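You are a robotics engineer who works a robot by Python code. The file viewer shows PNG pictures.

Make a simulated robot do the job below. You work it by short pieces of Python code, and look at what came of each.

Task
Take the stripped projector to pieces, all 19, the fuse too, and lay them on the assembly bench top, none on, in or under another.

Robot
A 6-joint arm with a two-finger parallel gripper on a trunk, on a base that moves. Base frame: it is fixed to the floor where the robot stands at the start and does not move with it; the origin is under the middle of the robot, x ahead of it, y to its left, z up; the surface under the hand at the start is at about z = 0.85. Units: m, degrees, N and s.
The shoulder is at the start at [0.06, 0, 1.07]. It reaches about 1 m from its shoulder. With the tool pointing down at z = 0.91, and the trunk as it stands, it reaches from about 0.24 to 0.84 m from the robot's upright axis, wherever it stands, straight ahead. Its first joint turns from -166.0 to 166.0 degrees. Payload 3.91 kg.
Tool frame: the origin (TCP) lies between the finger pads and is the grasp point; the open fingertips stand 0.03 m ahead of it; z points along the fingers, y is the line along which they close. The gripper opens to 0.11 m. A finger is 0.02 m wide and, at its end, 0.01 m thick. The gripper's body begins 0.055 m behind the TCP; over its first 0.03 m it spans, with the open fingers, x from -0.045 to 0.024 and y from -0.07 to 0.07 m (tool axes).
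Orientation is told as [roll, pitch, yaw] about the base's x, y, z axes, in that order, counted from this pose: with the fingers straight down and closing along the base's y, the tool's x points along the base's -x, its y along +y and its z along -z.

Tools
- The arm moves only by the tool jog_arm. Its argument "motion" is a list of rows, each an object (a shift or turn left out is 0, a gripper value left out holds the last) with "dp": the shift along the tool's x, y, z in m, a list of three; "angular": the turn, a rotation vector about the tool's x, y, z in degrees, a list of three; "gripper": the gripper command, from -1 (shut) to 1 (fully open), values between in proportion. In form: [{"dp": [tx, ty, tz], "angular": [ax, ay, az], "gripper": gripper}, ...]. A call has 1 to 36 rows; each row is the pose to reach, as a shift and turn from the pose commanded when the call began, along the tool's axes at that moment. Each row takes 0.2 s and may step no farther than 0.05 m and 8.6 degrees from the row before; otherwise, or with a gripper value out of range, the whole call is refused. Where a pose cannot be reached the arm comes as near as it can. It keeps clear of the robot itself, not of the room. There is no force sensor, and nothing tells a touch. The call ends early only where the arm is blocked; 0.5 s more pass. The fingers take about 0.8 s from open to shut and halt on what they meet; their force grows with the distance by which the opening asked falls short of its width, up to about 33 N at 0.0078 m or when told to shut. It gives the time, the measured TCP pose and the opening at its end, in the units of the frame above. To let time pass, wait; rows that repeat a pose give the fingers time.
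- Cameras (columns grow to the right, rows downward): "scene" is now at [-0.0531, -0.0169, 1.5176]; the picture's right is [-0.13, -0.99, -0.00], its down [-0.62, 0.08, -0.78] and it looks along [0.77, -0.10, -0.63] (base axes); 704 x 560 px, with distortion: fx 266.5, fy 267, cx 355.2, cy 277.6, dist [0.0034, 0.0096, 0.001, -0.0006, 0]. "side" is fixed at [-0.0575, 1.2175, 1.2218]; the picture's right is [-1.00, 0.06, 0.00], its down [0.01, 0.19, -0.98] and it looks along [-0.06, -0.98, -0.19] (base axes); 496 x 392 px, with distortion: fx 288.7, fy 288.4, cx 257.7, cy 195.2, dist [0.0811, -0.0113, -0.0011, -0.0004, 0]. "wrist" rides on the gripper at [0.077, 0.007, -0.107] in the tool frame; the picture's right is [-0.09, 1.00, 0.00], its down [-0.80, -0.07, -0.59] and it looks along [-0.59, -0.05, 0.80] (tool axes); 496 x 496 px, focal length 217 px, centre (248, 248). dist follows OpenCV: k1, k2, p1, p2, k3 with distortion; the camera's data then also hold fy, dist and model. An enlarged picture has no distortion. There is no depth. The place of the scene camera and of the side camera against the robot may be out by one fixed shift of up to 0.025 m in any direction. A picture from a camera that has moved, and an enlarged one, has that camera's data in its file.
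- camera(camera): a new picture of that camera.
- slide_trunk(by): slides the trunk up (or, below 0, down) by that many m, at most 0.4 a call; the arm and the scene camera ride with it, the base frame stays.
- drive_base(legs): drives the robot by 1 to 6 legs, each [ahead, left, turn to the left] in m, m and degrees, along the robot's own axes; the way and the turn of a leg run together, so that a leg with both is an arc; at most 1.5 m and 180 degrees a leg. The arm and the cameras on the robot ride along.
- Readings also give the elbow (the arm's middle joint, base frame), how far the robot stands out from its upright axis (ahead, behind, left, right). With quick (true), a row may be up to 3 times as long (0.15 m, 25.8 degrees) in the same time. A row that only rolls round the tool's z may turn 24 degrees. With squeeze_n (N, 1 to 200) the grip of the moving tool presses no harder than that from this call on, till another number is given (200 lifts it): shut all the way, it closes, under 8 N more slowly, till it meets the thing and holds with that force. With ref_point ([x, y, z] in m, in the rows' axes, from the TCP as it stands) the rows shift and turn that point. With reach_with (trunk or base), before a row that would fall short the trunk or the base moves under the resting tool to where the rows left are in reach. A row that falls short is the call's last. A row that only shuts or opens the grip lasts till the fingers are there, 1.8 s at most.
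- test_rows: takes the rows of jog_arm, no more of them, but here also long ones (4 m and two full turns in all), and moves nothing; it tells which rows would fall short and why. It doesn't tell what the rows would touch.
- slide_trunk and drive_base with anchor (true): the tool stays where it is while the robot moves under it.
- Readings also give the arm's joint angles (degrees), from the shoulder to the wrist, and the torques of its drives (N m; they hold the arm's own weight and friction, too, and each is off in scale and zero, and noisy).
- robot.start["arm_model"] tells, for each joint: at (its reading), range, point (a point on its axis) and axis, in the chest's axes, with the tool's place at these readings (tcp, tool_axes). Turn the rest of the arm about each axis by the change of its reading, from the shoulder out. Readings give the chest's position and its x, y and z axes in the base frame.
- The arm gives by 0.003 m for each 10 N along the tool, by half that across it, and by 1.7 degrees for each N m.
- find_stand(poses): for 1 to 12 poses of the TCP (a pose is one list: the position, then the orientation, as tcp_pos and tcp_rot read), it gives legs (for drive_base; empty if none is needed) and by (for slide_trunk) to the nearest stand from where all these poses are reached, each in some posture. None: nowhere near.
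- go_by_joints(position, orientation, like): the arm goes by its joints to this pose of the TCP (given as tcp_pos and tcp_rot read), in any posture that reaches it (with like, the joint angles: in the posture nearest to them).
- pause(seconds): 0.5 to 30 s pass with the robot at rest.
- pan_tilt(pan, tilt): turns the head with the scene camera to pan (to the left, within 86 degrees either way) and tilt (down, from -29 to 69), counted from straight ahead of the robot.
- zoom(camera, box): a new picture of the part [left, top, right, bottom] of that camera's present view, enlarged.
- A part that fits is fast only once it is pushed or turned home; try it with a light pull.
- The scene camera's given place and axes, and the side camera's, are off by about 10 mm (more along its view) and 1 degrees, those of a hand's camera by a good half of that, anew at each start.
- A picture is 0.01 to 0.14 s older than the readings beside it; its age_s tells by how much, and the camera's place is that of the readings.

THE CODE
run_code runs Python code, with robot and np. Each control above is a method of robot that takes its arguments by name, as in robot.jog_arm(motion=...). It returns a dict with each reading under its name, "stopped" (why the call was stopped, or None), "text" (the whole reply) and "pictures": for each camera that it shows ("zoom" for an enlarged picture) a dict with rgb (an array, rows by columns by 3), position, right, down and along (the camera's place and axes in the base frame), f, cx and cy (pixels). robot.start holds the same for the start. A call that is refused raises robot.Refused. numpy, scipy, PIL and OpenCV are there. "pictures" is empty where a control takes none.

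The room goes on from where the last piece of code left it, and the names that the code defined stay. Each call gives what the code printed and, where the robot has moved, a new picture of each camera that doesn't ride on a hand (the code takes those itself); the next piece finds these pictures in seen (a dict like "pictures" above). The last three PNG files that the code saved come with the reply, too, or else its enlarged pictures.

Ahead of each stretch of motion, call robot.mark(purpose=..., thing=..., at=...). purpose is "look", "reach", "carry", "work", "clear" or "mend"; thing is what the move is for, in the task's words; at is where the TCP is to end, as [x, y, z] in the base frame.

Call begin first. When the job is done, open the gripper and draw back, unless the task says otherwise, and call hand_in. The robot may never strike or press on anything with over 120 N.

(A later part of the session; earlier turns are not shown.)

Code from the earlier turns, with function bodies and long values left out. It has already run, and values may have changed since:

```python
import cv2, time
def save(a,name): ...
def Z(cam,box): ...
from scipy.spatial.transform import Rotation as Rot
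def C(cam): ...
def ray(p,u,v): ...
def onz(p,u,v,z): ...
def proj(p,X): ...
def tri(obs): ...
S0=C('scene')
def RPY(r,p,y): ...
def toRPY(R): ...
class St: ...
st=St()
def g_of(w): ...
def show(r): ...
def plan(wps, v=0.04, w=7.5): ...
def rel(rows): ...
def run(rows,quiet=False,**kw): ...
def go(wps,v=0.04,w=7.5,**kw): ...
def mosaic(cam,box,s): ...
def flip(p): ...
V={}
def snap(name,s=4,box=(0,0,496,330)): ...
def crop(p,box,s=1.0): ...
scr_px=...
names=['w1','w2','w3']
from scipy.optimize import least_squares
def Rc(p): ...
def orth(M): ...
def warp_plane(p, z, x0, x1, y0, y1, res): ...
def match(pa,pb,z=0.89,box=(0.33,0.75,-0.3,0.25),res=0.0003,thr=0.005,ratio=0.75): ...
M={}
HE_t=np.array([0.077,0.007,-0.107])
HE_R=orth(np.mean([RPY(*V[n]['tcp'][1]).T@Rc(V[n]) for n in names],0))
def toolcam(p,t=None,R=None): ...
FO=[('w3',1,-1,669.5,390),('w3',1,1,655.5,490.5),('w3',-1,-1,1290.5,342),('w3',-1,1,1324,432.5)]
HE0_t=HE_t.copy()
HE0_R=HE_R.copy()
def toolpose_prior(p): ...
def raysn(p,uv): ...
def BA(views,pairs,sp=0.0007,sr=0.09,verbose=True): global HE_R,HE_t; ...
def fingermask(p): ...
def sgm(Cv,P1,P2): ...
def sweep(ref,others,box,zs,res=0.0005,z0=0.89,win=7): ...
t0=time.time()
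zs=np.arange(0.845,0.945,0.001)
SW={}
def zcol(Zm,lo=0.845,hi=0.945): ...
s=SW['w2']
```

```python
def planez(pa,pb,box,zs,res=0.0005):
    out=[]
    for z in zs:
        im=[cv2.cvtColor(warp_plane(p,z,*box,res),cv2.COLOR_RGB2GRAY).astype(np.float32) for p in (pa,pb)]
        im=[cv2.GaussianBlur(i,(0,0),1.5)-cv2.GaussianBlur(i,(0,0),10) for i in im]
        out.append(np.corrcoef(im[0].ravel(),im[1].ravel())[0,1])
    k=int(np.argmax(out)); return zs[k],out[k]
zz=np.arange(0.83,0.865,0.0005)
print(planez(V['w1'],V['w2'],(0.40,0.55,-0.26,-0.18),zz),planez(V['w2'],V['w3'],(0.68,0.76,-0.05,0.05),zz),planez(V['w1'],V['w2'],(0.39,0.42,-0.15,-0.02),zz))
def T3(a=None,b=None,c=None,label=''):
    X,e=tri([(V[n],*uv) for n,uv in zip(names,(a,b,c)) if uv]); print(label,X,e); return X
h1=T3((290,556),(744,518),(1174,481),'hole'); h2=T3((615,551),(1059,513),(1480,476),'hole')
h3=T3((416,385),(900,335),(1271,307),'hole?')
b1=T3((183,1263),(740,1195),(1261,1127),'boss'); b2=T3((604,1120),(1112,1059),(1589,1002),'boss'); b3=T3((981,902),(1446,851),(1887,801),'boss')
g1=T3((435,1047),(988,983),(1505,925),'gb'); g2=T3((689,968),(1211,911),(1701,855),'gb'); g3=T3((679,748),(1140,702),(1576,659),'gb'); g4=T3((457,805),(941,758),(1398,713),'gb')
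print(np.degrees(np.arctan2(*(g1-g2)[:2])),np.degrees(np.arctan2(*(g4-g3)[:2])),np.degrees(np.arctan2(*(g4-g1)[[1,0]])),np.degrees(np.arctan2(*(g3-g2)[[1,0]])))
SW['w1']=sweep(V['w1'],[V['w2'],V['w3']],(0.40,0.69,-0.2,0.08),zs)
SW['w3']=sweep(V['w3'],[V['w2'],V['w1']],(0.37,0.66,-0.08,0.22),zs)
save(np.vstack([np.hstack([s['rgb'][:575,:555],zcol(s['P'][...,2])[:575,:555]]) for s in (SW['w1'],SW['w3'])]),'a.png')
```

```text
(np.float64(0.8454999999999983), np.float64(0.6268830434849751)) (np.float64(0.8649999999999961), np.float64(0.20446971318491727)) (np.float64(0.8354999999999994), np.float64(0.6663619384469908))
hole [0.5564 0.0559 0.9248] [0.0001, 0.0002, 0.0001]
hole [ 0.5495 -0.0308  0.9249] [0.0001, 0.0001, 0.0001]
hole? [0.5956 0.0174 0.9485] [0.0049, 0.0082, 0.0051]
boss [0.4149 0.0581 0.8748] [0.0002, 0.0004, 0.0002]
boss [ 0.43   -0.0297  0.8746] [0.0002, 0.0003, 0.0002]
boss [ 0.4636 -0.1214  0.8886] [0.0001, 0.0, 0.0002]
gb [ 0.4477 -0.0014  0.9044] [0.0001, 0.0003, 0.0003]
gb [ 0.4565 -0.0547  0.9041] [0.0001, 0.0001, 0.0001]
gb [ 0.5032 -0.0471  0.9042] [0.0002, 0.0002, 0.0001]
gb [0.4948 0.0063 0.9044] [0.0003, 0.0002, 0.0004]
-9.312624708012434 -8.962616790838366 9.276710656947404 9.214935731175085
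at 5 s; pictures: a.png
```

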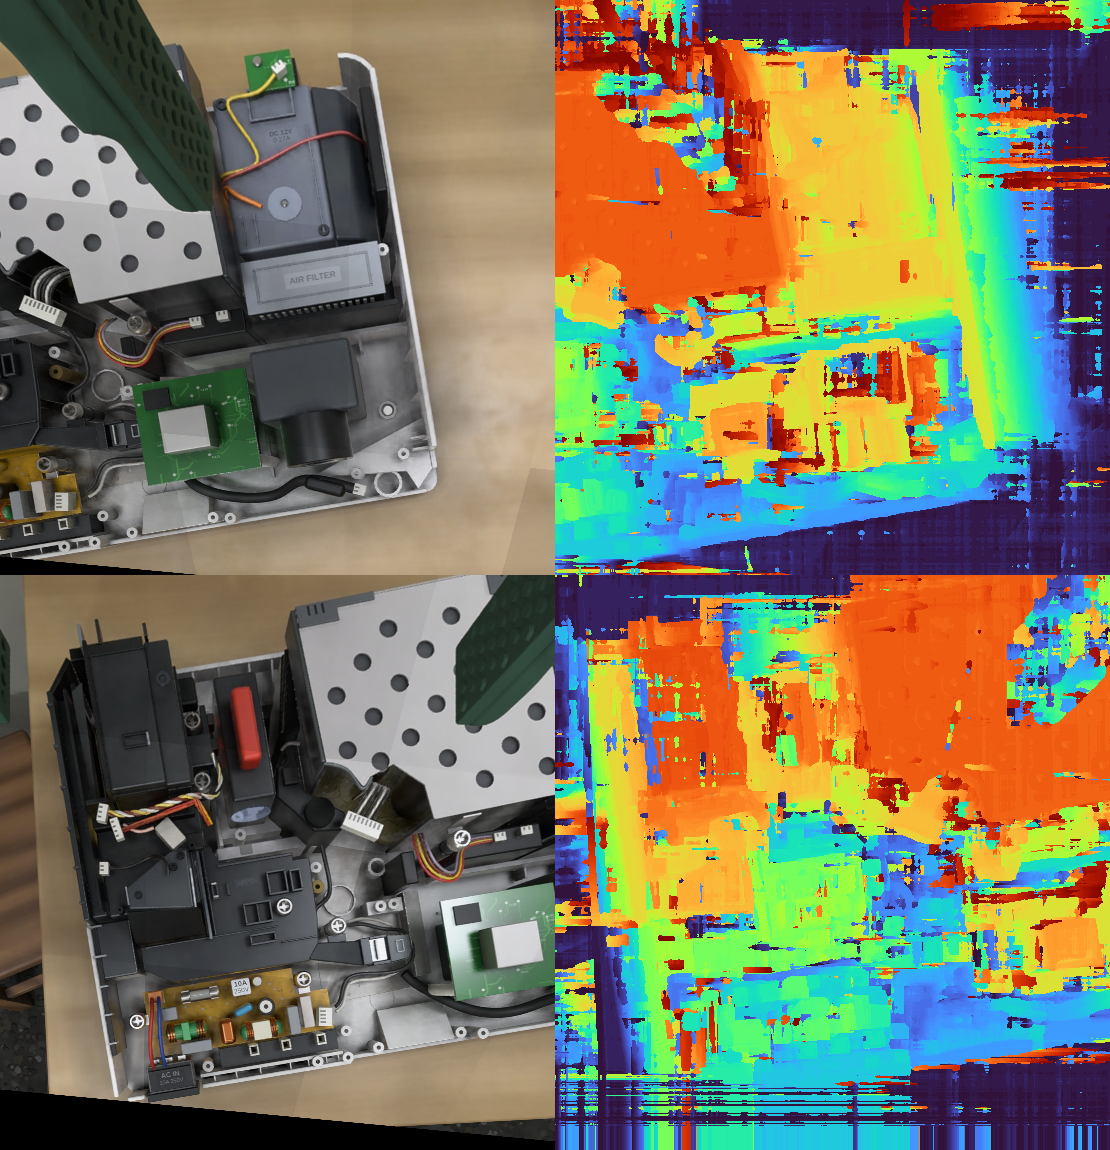

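```python
YAW=9.2; ORG=np.array([0.5,0,0.0])
RL=Rot.from_euler('z',YAW,degrees=True).as_matrix()
def L2W(a,b,z): return ORG+RL@np.array([a,b,z])/1000.
def W2L(X): return (np.array(X)-ORG)@RL*1000
def T3(a=None,b=None,c=None,label=''):
    X,e=tri([(V[n],*uv) for n,uv in zip(names,(a,b,c)) if uv]); print(label,W2L(X).round(1),e); return X
def ortho(sws,box=(-110,150,-160,200),k=4,thr=0.55):
    a0,a1,b0,b1=box; H,W=int((a1-a0)*k),int((b1-b0)*k)
    P=[];Cc=[]
    for s in sws:
        Zm=s['P'][...,2].astype(np.float32); med=cv2.medianBlur(Zm,5)
        ok=s['ok']&(s['cost']<0.97)&(np.abs(Zm-med)<0.002)&(Zm<0.931)
        P.append(W2L(s['P'][ok]));Cc.append(s['rgb'][ok])
    # keep points that another view confirms
    from scipy.spatial import cKDTree
    trees=[cKDTree(p) for p in P]; PP=[];CC=[]
    for i,p in enumerate(P):
        d=np.min([t.query(p,distance_upper_bound=3)[0] for j,t in enumerate(trees) if j!=i],0); m=d<1.0
        PP.append(p[m]);CC.append(Cc[i][m])
    P=np.vstack(PP);Cc=np.vstack(CC); o=np.argsort(P[:,2]); P=P[o];Cc=Cc[o]
    img=np.full((H,W,3),(255,0,255),np.uint8); Zm=np.zeros((H,W),np.float32)
    r=((a1-P[:,0])*k).astype(int); c=((b1-P[:,1])*k).astype(int)
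    rr=np.stack([r,r+1,r,r+1,r-1,r],1).ravel(); cc=np.stack([c,c,c+1,c+1,c,c-1],1).ravel(); m=(rr>=0)&(rr<H)&(cc>=0)&(cc<W)
    img[rr[m],cc[m]]=np.repeat(Cc,6,0)[m]; Zm[rr[m],cc[m]]=np.repeat(P[:,2],6)[m]
    return img,Zm
def grid(img,box,k,step=20):
    a0,a1,b0,b1=box; im=img.copy(); ov=im.copy()
    for a_ in range(int(np.ceil(a0/step))*step,int(a1)+1,step):
        y=int((a1-a_)*k); cv2.line(ov,(0,y),(im.shape[1],y),(0,255,255),1)
    for b_ in range(int(np.ceil(b0/step))*step,int(b1)+1,step):
        x=int((b1-b_)*k); cv2.line(ov,(x,0),(x,im.shape[0]),(0,255,255),1)
    im=cv2.addWeighted(im,0.75,ov,0.25,0)
    for a_ in range(int(np.ceil(a0/step))*step,int(a1)+1,step):
        cv2.putText(im,str(a_),(2,int((a1-a_)*k)-2),0,0.45,(255,255,0),1,cv2.LINE_AA)
    for b_ in range(int(np.ceil(b0/step))*step,int(b1)+1,step):
        cv2.putText(im,str(b_),(int((b1-b_)*k)+2,12),0,0.45,(255,255,0),1,cv2.LINE_AA)
    return im
box=(-110,130,-160,190)
oi,oz=ortho(list(SW.values()),box,5)
gam=lambda im,g=0.7:(255*(im/255.)**g).astype(np.uint8)
save(grid(gam(oi),box,5),'a.png')
zi=zcol(oz/1000.).copy(); zi[oz==0]=0; zi=grid(zi,box,5)
for a_ in range(-100,130,10):
    for b_ in range(-150,190,10):
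        w_=oz[int((box[1]-a_)*5)-5:int((box[1]-a_)*5)+5,int((box[3]-b_)*5)-5:int((box[3]-b_)*5)+5]; w_=w_[w_>0]
        if len(w_)>30: cv2.putText(zi,'%d'%round(np.median(w_)),(int((box[3]-b_)*5)-14,int((box[1]-a_)*5)+4),0,0.42,(0,0,0),1,cv2.LINE_AA)
save(zi,'b.png')
for k,v in scr_px.items(): T3(*v,label=k)
```

```text
fanA [ 96.7 109.6 907.3] [0.0004, 0.0006, 0.0003]
fanB [ 68.  109.3 907.4] [0.0005, 0.0005, 0.0006]
cover [  6.7  78.4 892.4] [0.0005, 0.0003, 0.0003]
duct [ -6.1  51.  881.7] [0.0005, 0.0006, 0.0006]
psu [ 21.6  -3.2 911.4] [0.0005, 0.0001, 0.0003]
mainsR [-30.4  71.9 877.2] [0.0003, 0.0002, 0.0003]
mainsL [-38.5 161.4 877.3] [0.0001, 0.0001]
at 5 s; pictures: a.png, b.png
```

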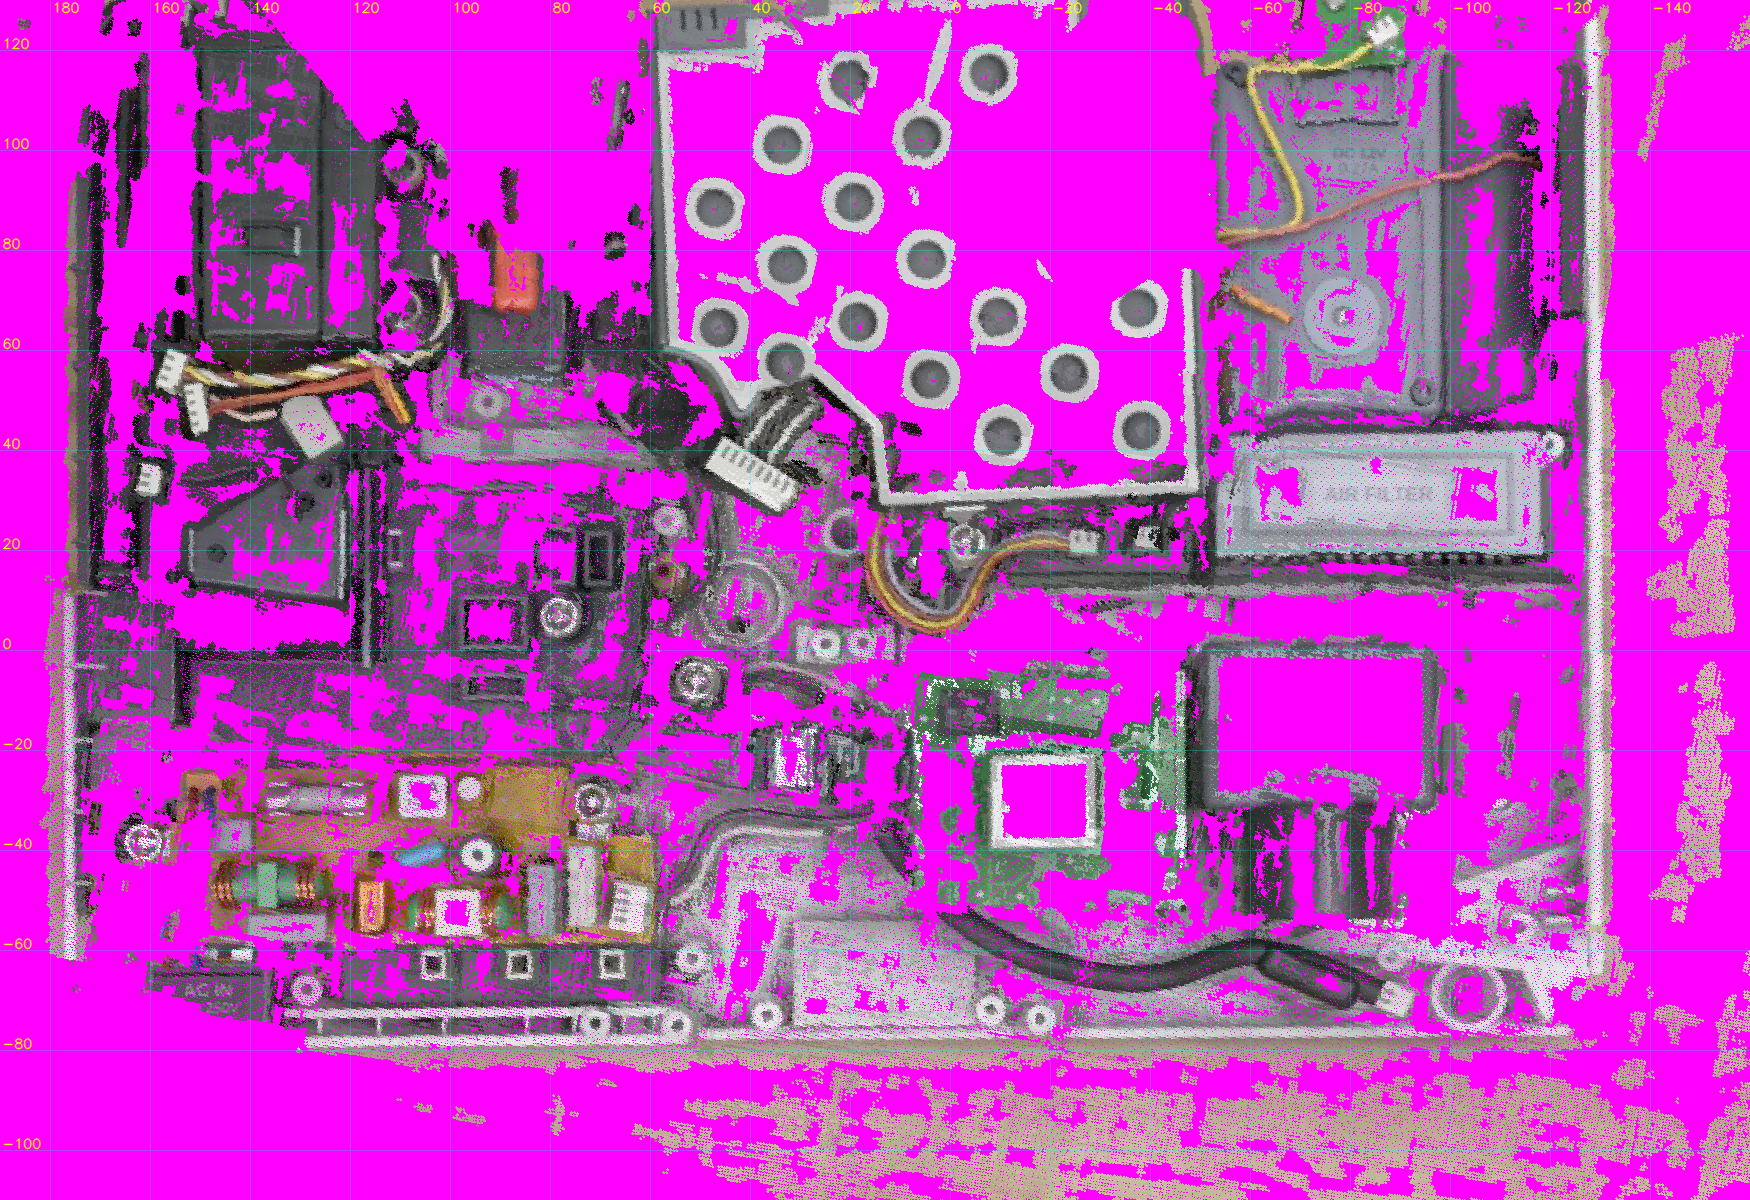

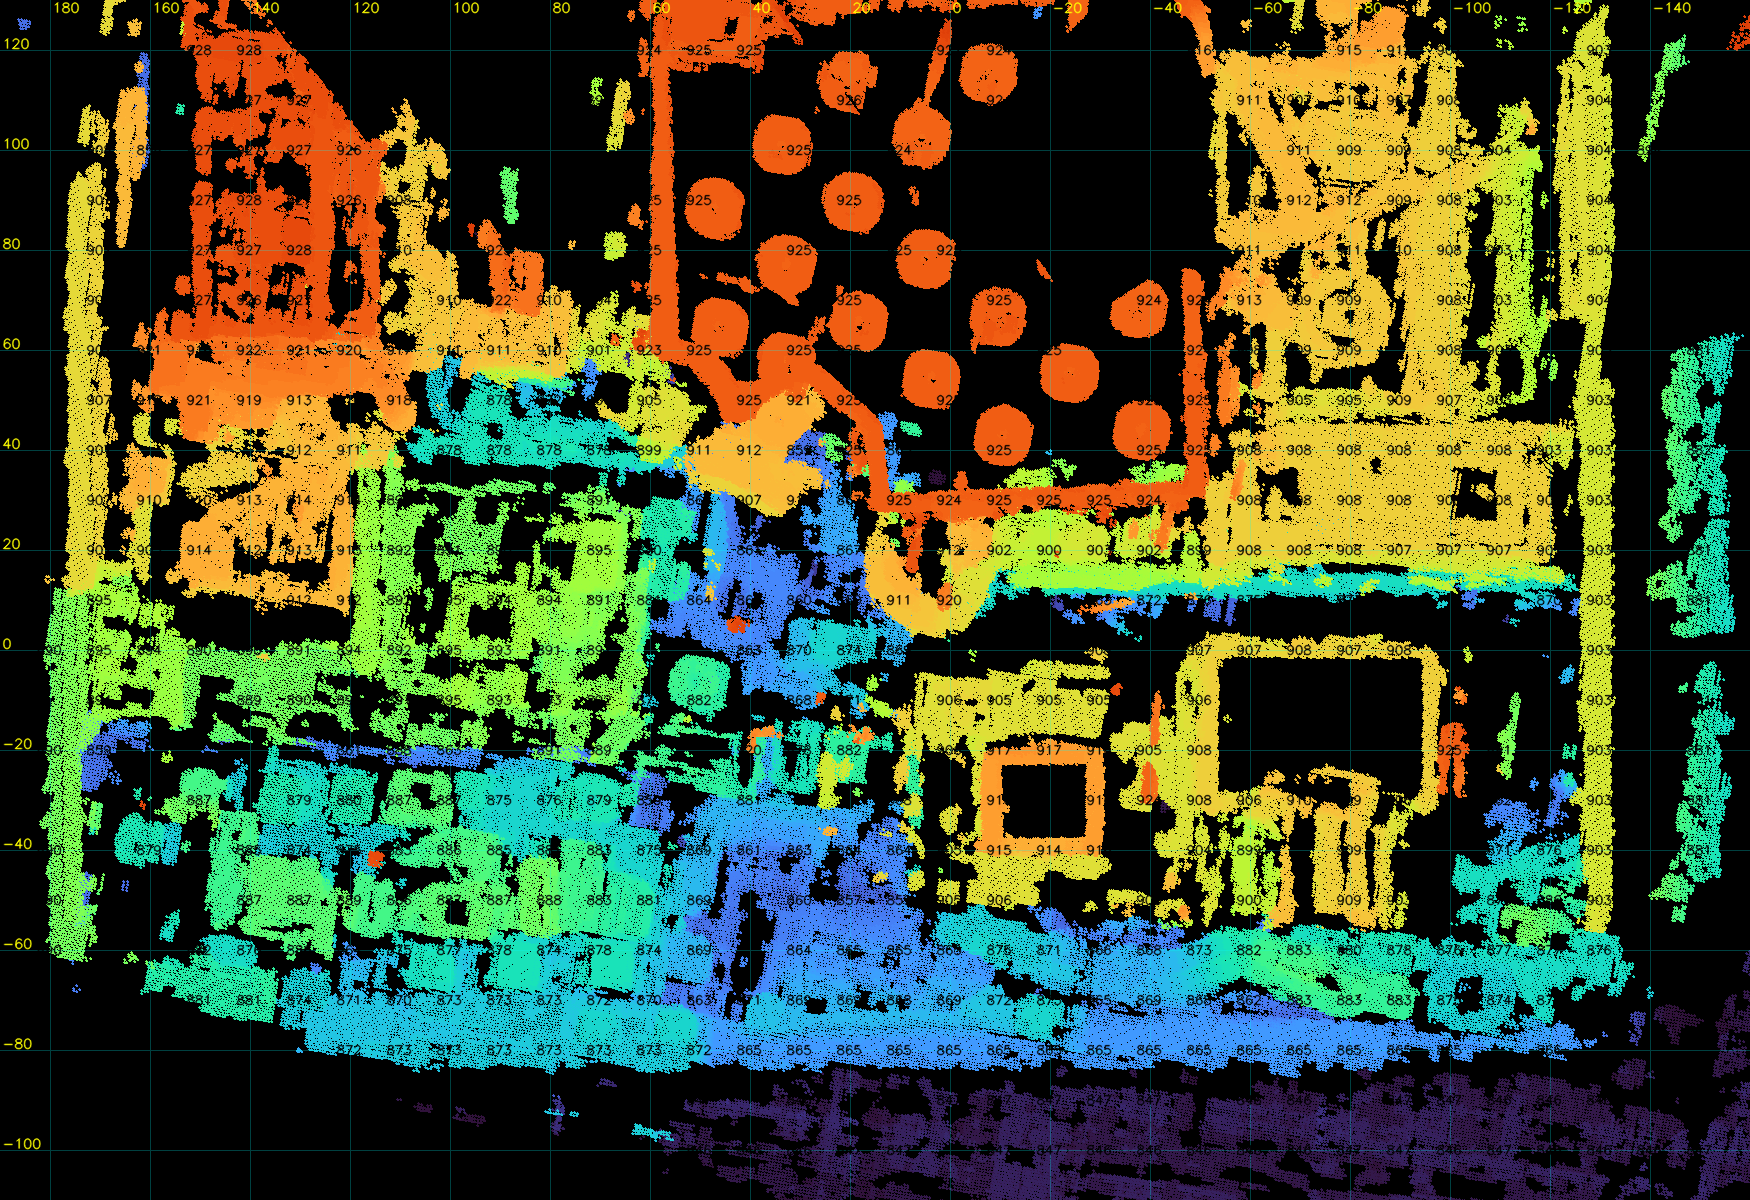

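```python
V['w3z']=flip(mosaic('wrist',[200,110,330,250],6)); V['w3z'].update(position=V['w3']['position'],right=V['w3']['right'],down=V['w3']['down'],along=V['w3']['along'])
save(gam(cv2.resize(V['w3z']['rgb'],None,fx=2,fy=2,interpolation=cv2.INTER_CUBIC),0.55),'a.png')
d=Z('side',[55,200,140,255]); save(gam(cv2.resize(d['rgb'],None,fx=3.5,fy=3.5,interpolation=cv2.INTER_CUBIC),0.6),'b.png')
e=Z('scene',[310,280,385,355]); save(gam(cv2.resize(e['rgb'],None,fx=2.4,fy=2.4,interpolation=cv2.INTER_CUBIC),0.6),'c.png')
```

```text
at 5 s; pictures: a.png, b.png, c.png
```

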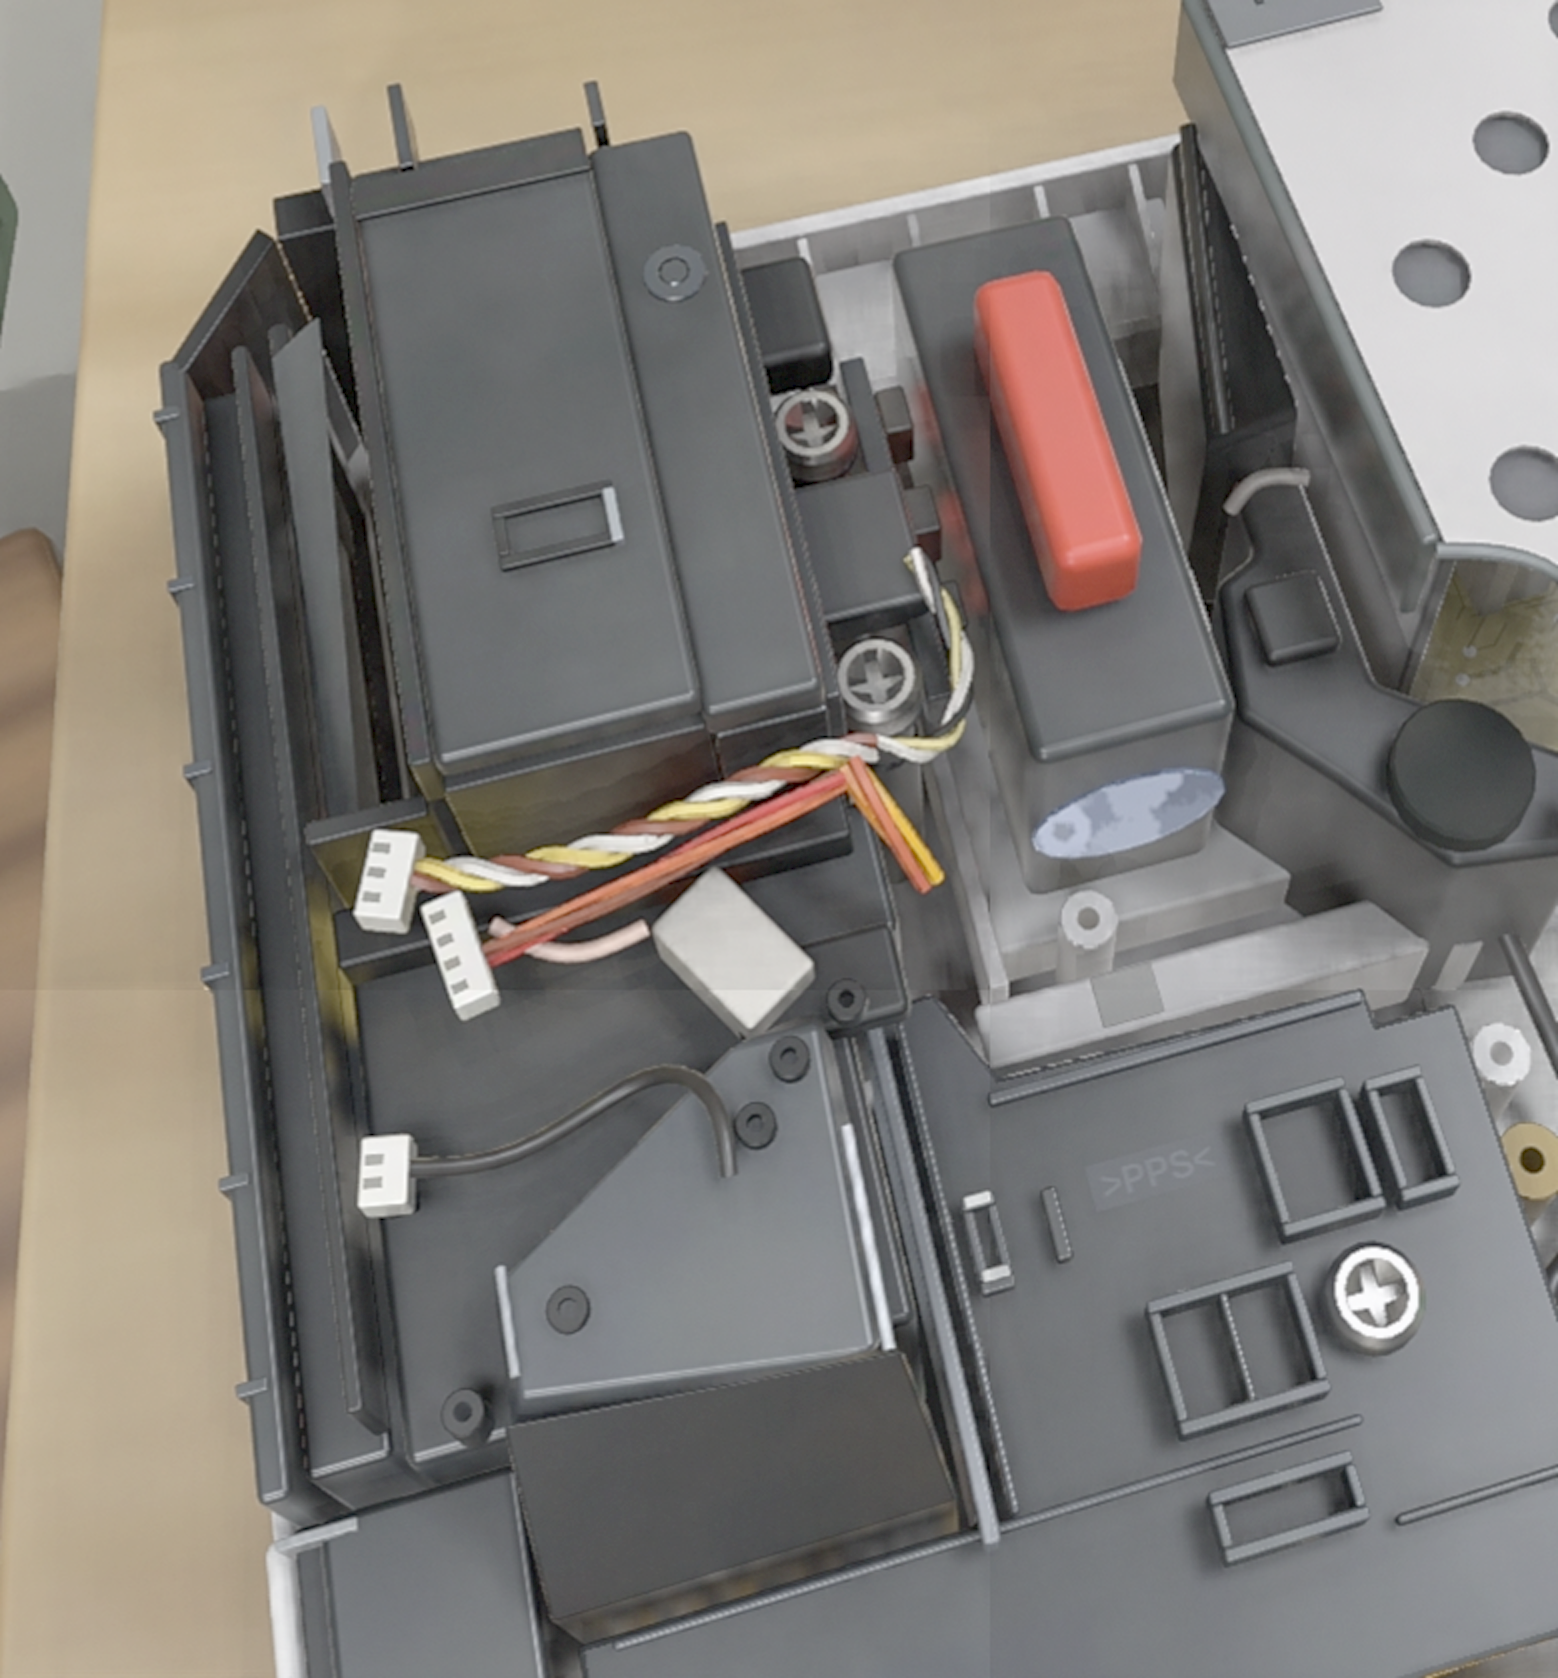

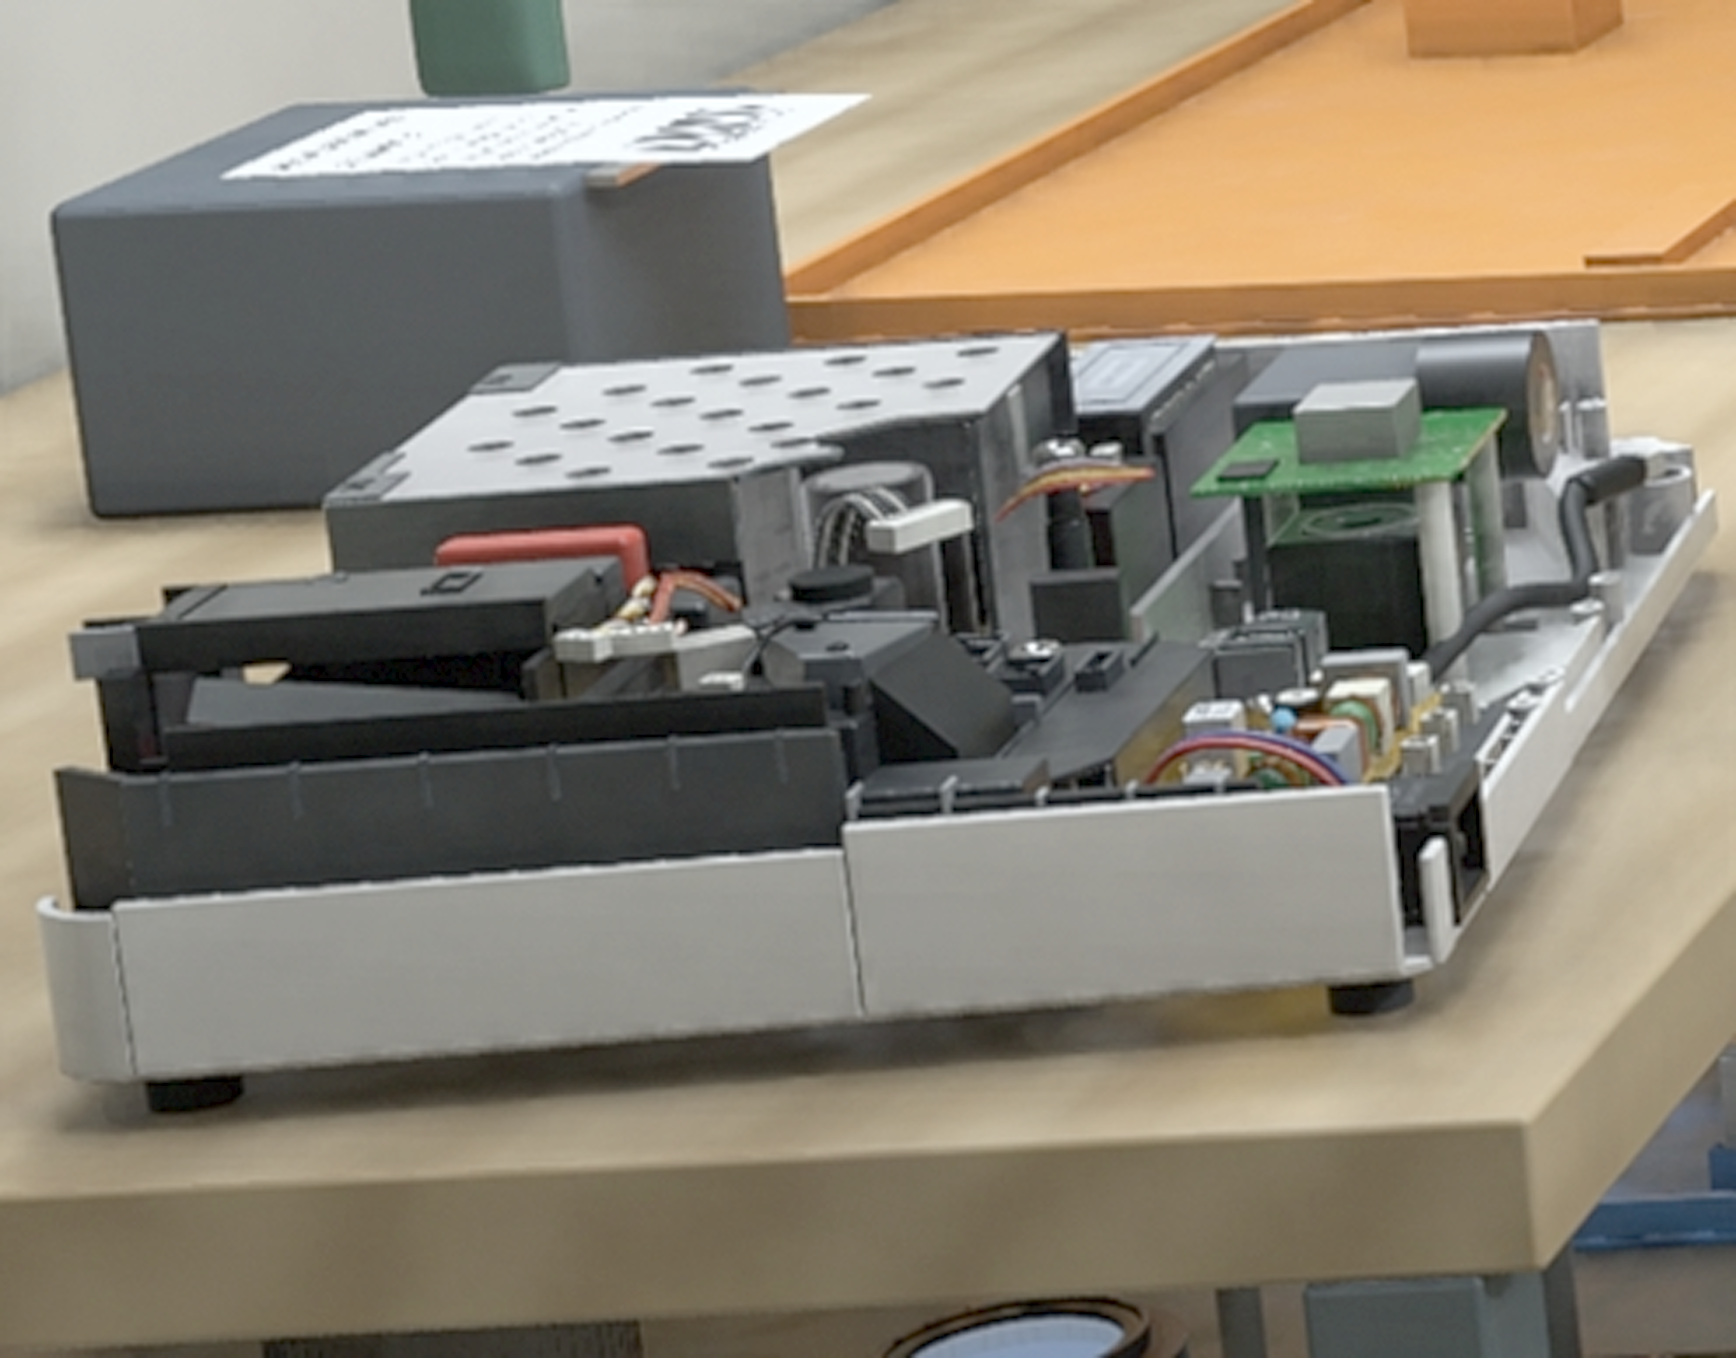

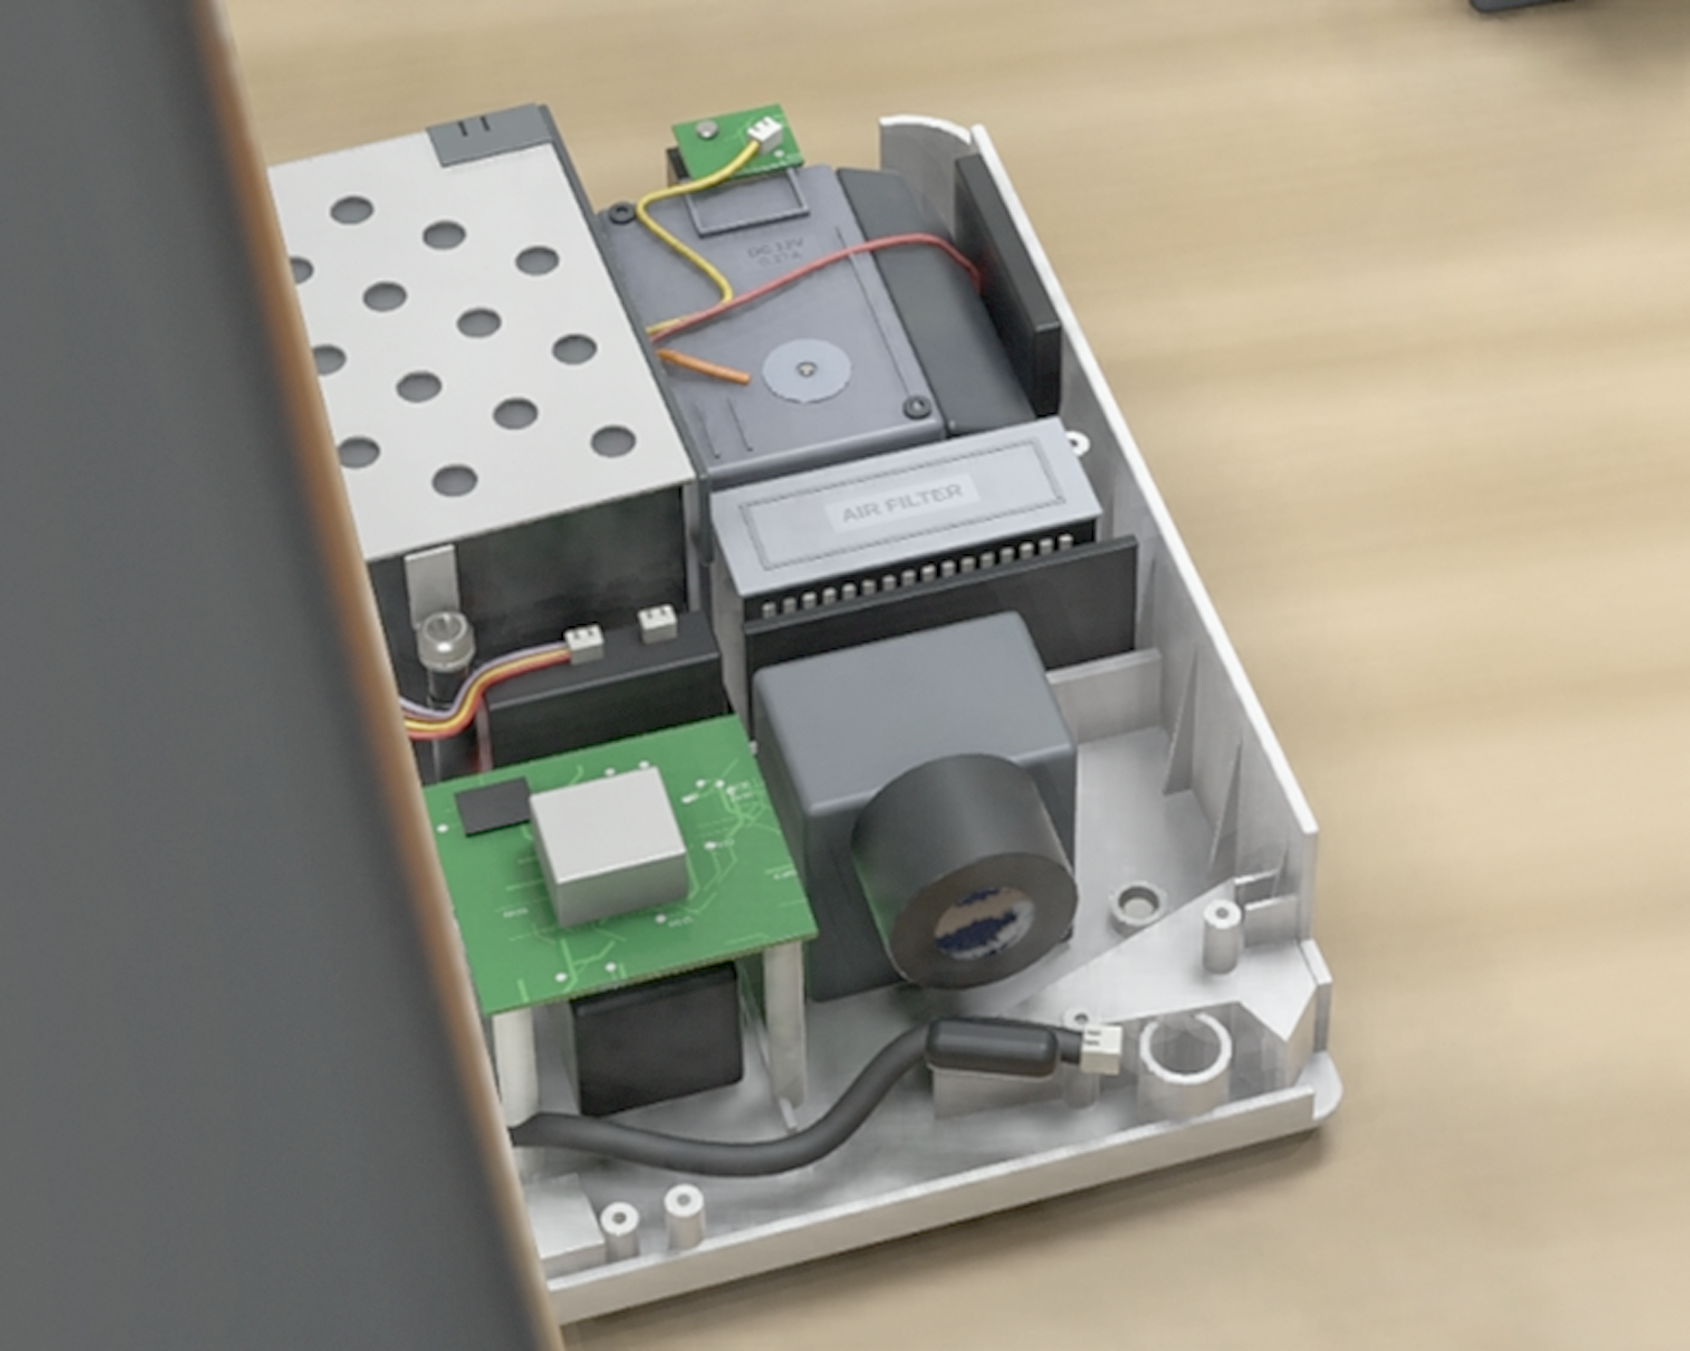

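```python
BZ=0.846
print('front edge',onz(V['w1'],1130,1318,BZ),onz(V['w1'],1980,1131,BZ),onz(V['w3'],1980,1211,BZ))
print('left edge',onz(V['w3'],711,120,BZ),onz(V['w3'],633,1310,BZ))
print('box',onz(V['w1'],1153,212,BZ),onz(V['w3'],1636,180,BZ),onz(V['w3'],1845,151,BZ),onz(V['w2'],1615,168,BZ))
print('tray',onz(V['w1'],1514,288,BZ),onz(V['w1'],1970,992,BZ),onz(V['w2'],1646,132,BZ))
for n,uv in dict(fl=(252,385),fr=(614,324),bl=(265,265),br=(513,240),tray_fl=(459,340),tray_bl=(416,270),box=(384,281)).items():
    print(n,onz(S0,*uv,BZ))
print('proj corners',L2W(-80,180,0),L2W(-80,-132,0),L2W(135,-132,0),L2W(135,180,0))
T3((150,592),(600,553),(1029,517),'handle front top mid?')
save(np.hstack([gam(crop(V['w1'],[60,420,300,720],2.7)['rgb']),gam(crop(V['w2'],[500,400,740,700],2.7)['rgb']),gam(crop(V['w3'],[900,360,1140,660],2.7)['rgb'])]),'a.png')
def topview(p,z,box,k=6):
    a0,a1,b0,b1=box; A,B=np.meshgrid(np.arange(a1,a0,-1/k),np.arange(b1,b0,-1/k),indexing='ij')
    P=ORG+np.stack([A.ravel(),B.ravel(),np.full(A.size,z)],1)@RL.T/1000; uv=proj(p,P).astype(np.float32)
    return cv2.remap(p['rgb'],uv[:,0].reshape(A.shape),uv[:,1].reshape(A.shape),cv2.INTER_CUBIC)
def tv(ns,z,box,k=6,step=10,g=0.7):
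    return np.hstack([grid(gam(topview(V[n],z,box,k),g),box,k,step) for n in ns])
save(tv(names,922,(45,125,55,125),9),'b.png')
```

```text
front edge [ 0.3811 -0.1486  0.846 ] [ 0.3928 -0.371   0.846 ] [ 0.3794 -0.1204  0.846 ]
left edge [0.8215 0.2312 0.846 ] [0.3937 0.209  0.846 ]
box [ 0.7314 -0.2265  0.846 ] [ 0.7314 -0.2272  0.846 ] [ 0.7409 -0.3429  0.846 ] [ 0.7405 -0.3426  0.846 ]
tray [ 0.6699 -0.3763  0.846 ] [ 0.4194 -0.3897  0.846 ] [ 0.7644 -0.3723  0.846 ]
fl [0.359  0.2073 0.846 ]
fr [ 0.424  -0.9368  0.846 ]
bl [0.9132 0.2437 0.846 ]
br [ 0.9643 -0.9281  0.846 ]
tray_fl [ 0.4263 -0.4067  0.846 ]
tray_bl [ 0.7929 -0.3854  0.846 ]
box [ 0.74   -0.2374  0.846 ]
proj corners [0.3923 0.1649 0.    ] [ 0.4421 -0.1431  0.    ] [ 0.6544 -0.1087  0.    ] [0.6045 0.1993 0.    ]
handle front top mid? [ 68.5  87.6 915.9] [0.0001, 0.0002, 0.0002]
at 5 s; pictures: a.png, b.png
```

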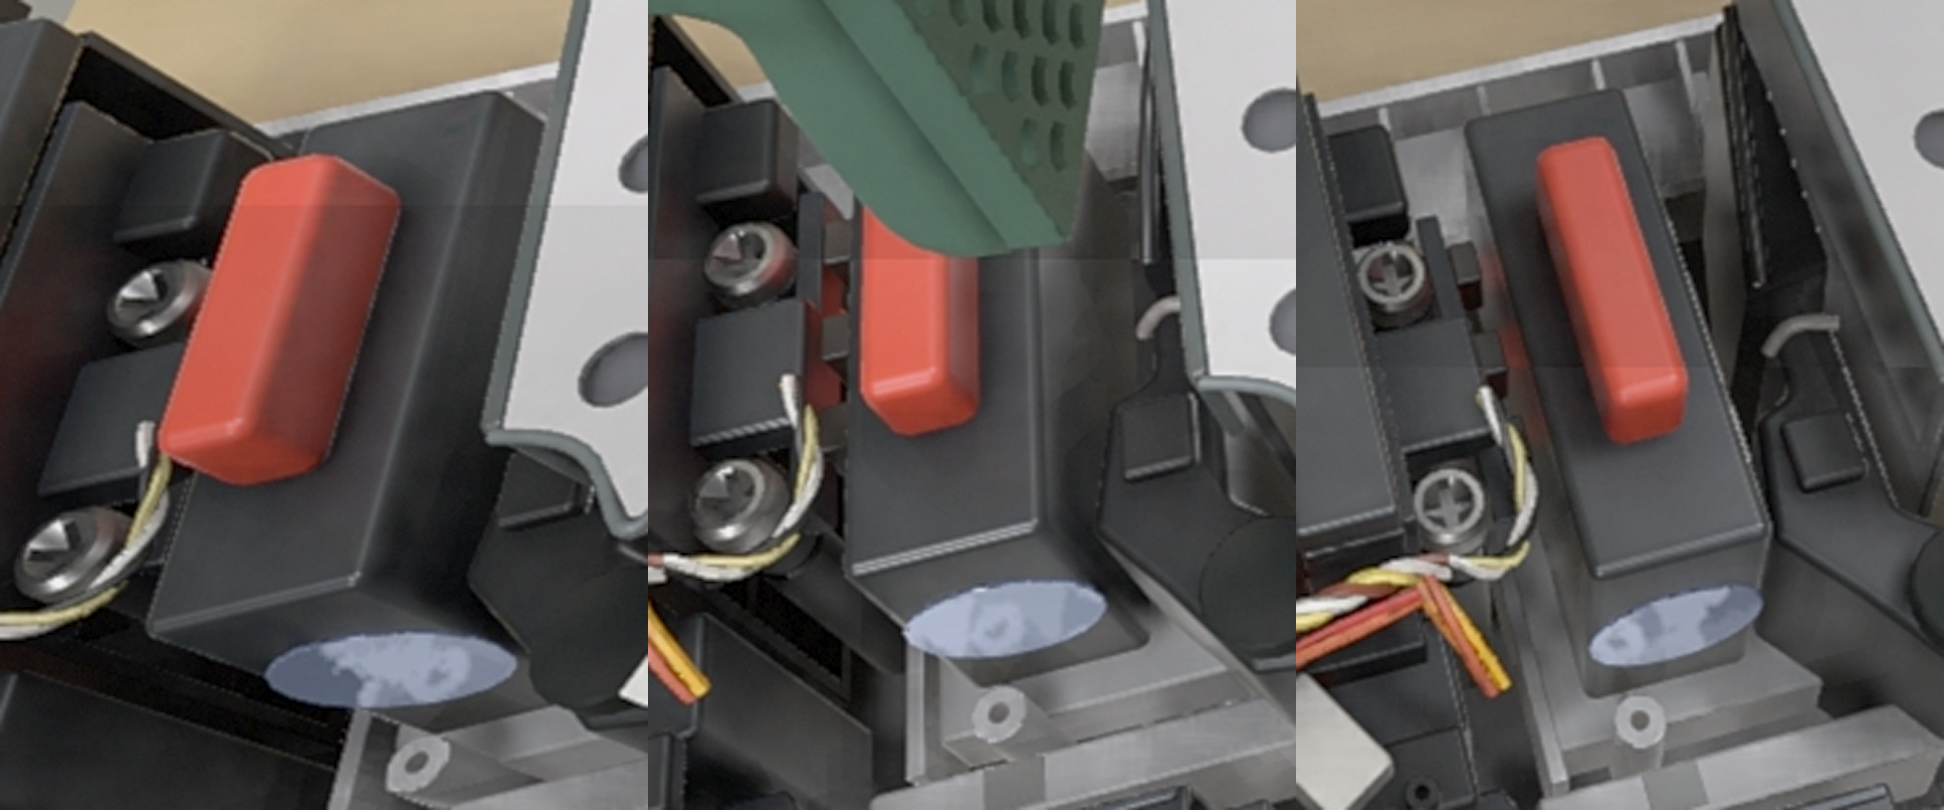

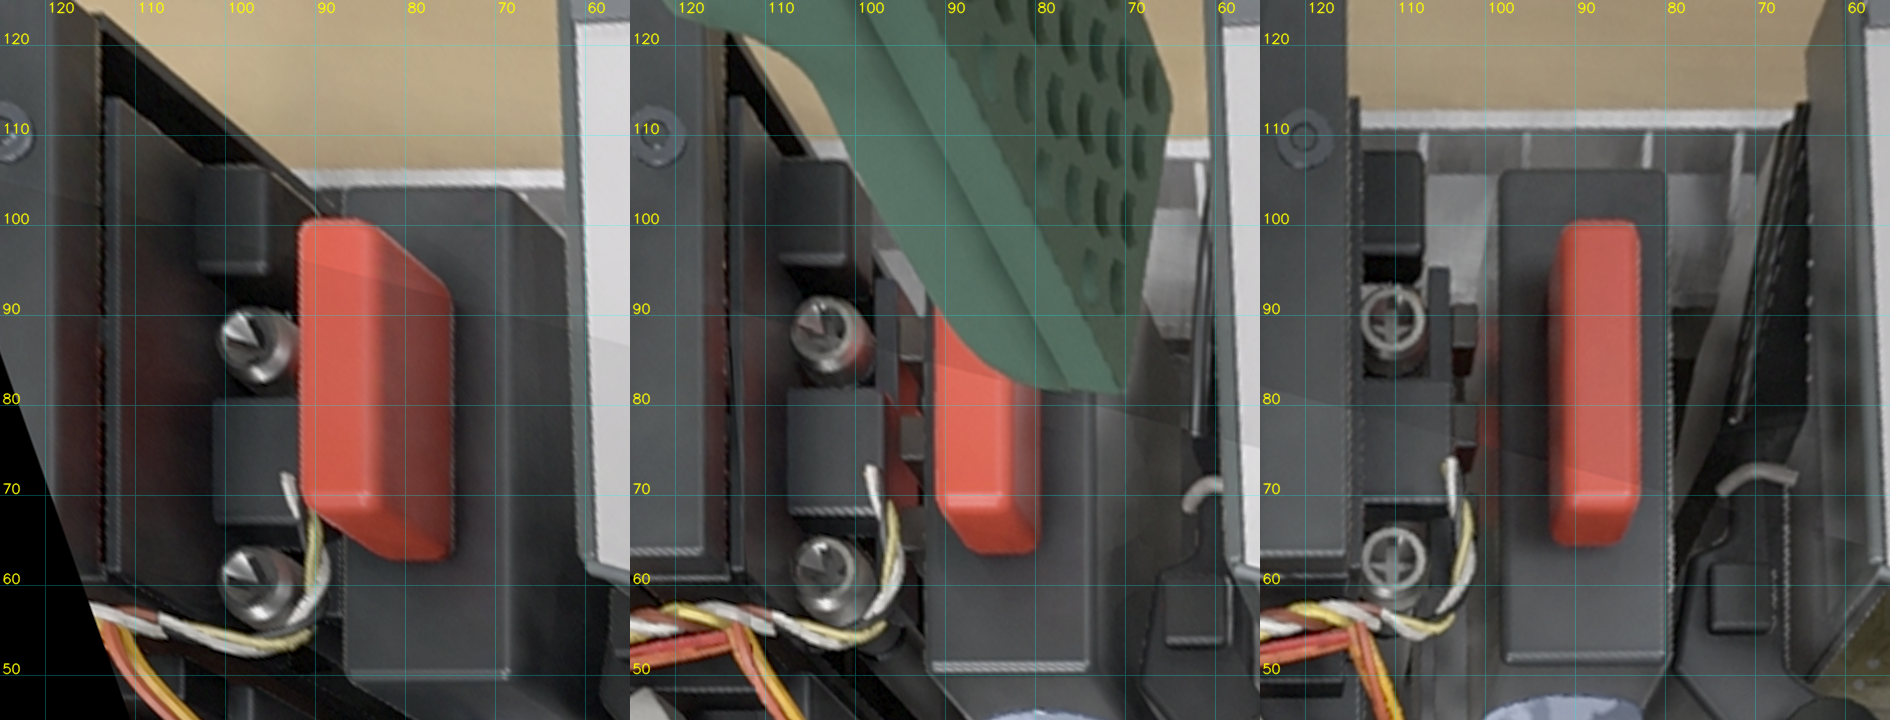

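```python
OFF=np.array([0.0027,0,0])   # commanded minus true, from the readings so far
st.p=st.p-OFF                # from now on st.p is the best guess of the true commanded pose
RP=RPY(0,0,YAW)
def snap(name,s=4,box=(0,0,496,330)):
    p=mosaic('wrist',list(box),s); p['tcp']=(st.last['tcp_pos'],st.last['tcp_rot']); p['w']=st.last['grip_width']; p['cmd']=(st.p.copy(),st.R.copy())
    p=flip(p); p['pos0']=np.array(p['position']); p['Rc0']=Rc(p)
    P,Q=toolpose_prior(p); Cm=Q@HE_R
    p.update(position=P+Q@HE_t,right=Cm[:,0],down=Cm[:,1],along=Cm[:,2],tool=(P,Q)); V[name]=p; return p
robot.mark(purpose='reach',thing='lamp',at=list(L2W(85,87.4,942)))
r=go([(L2W(85,87.4,985),RP,g_of(0.026))],v=0.03)
p=snap('l1'); save(p['rgb'],'a.png')
```

```text
t 5.6 pos [0.5713, 0.1008, 0.9846] rot [-0.1, 0.2, 9.3] w 0.0264 stop None 
  err mm [ 1.4  0.9 -0.4] J [-18.4, 40.5, 0.0, 82.6, -0.1, 57.1, 9.1] T [0.43, -20.15, 0.36, -6.83, -0.75, -0.02, 0.16]
at 6 s; pictures: scene, side, a.png
```

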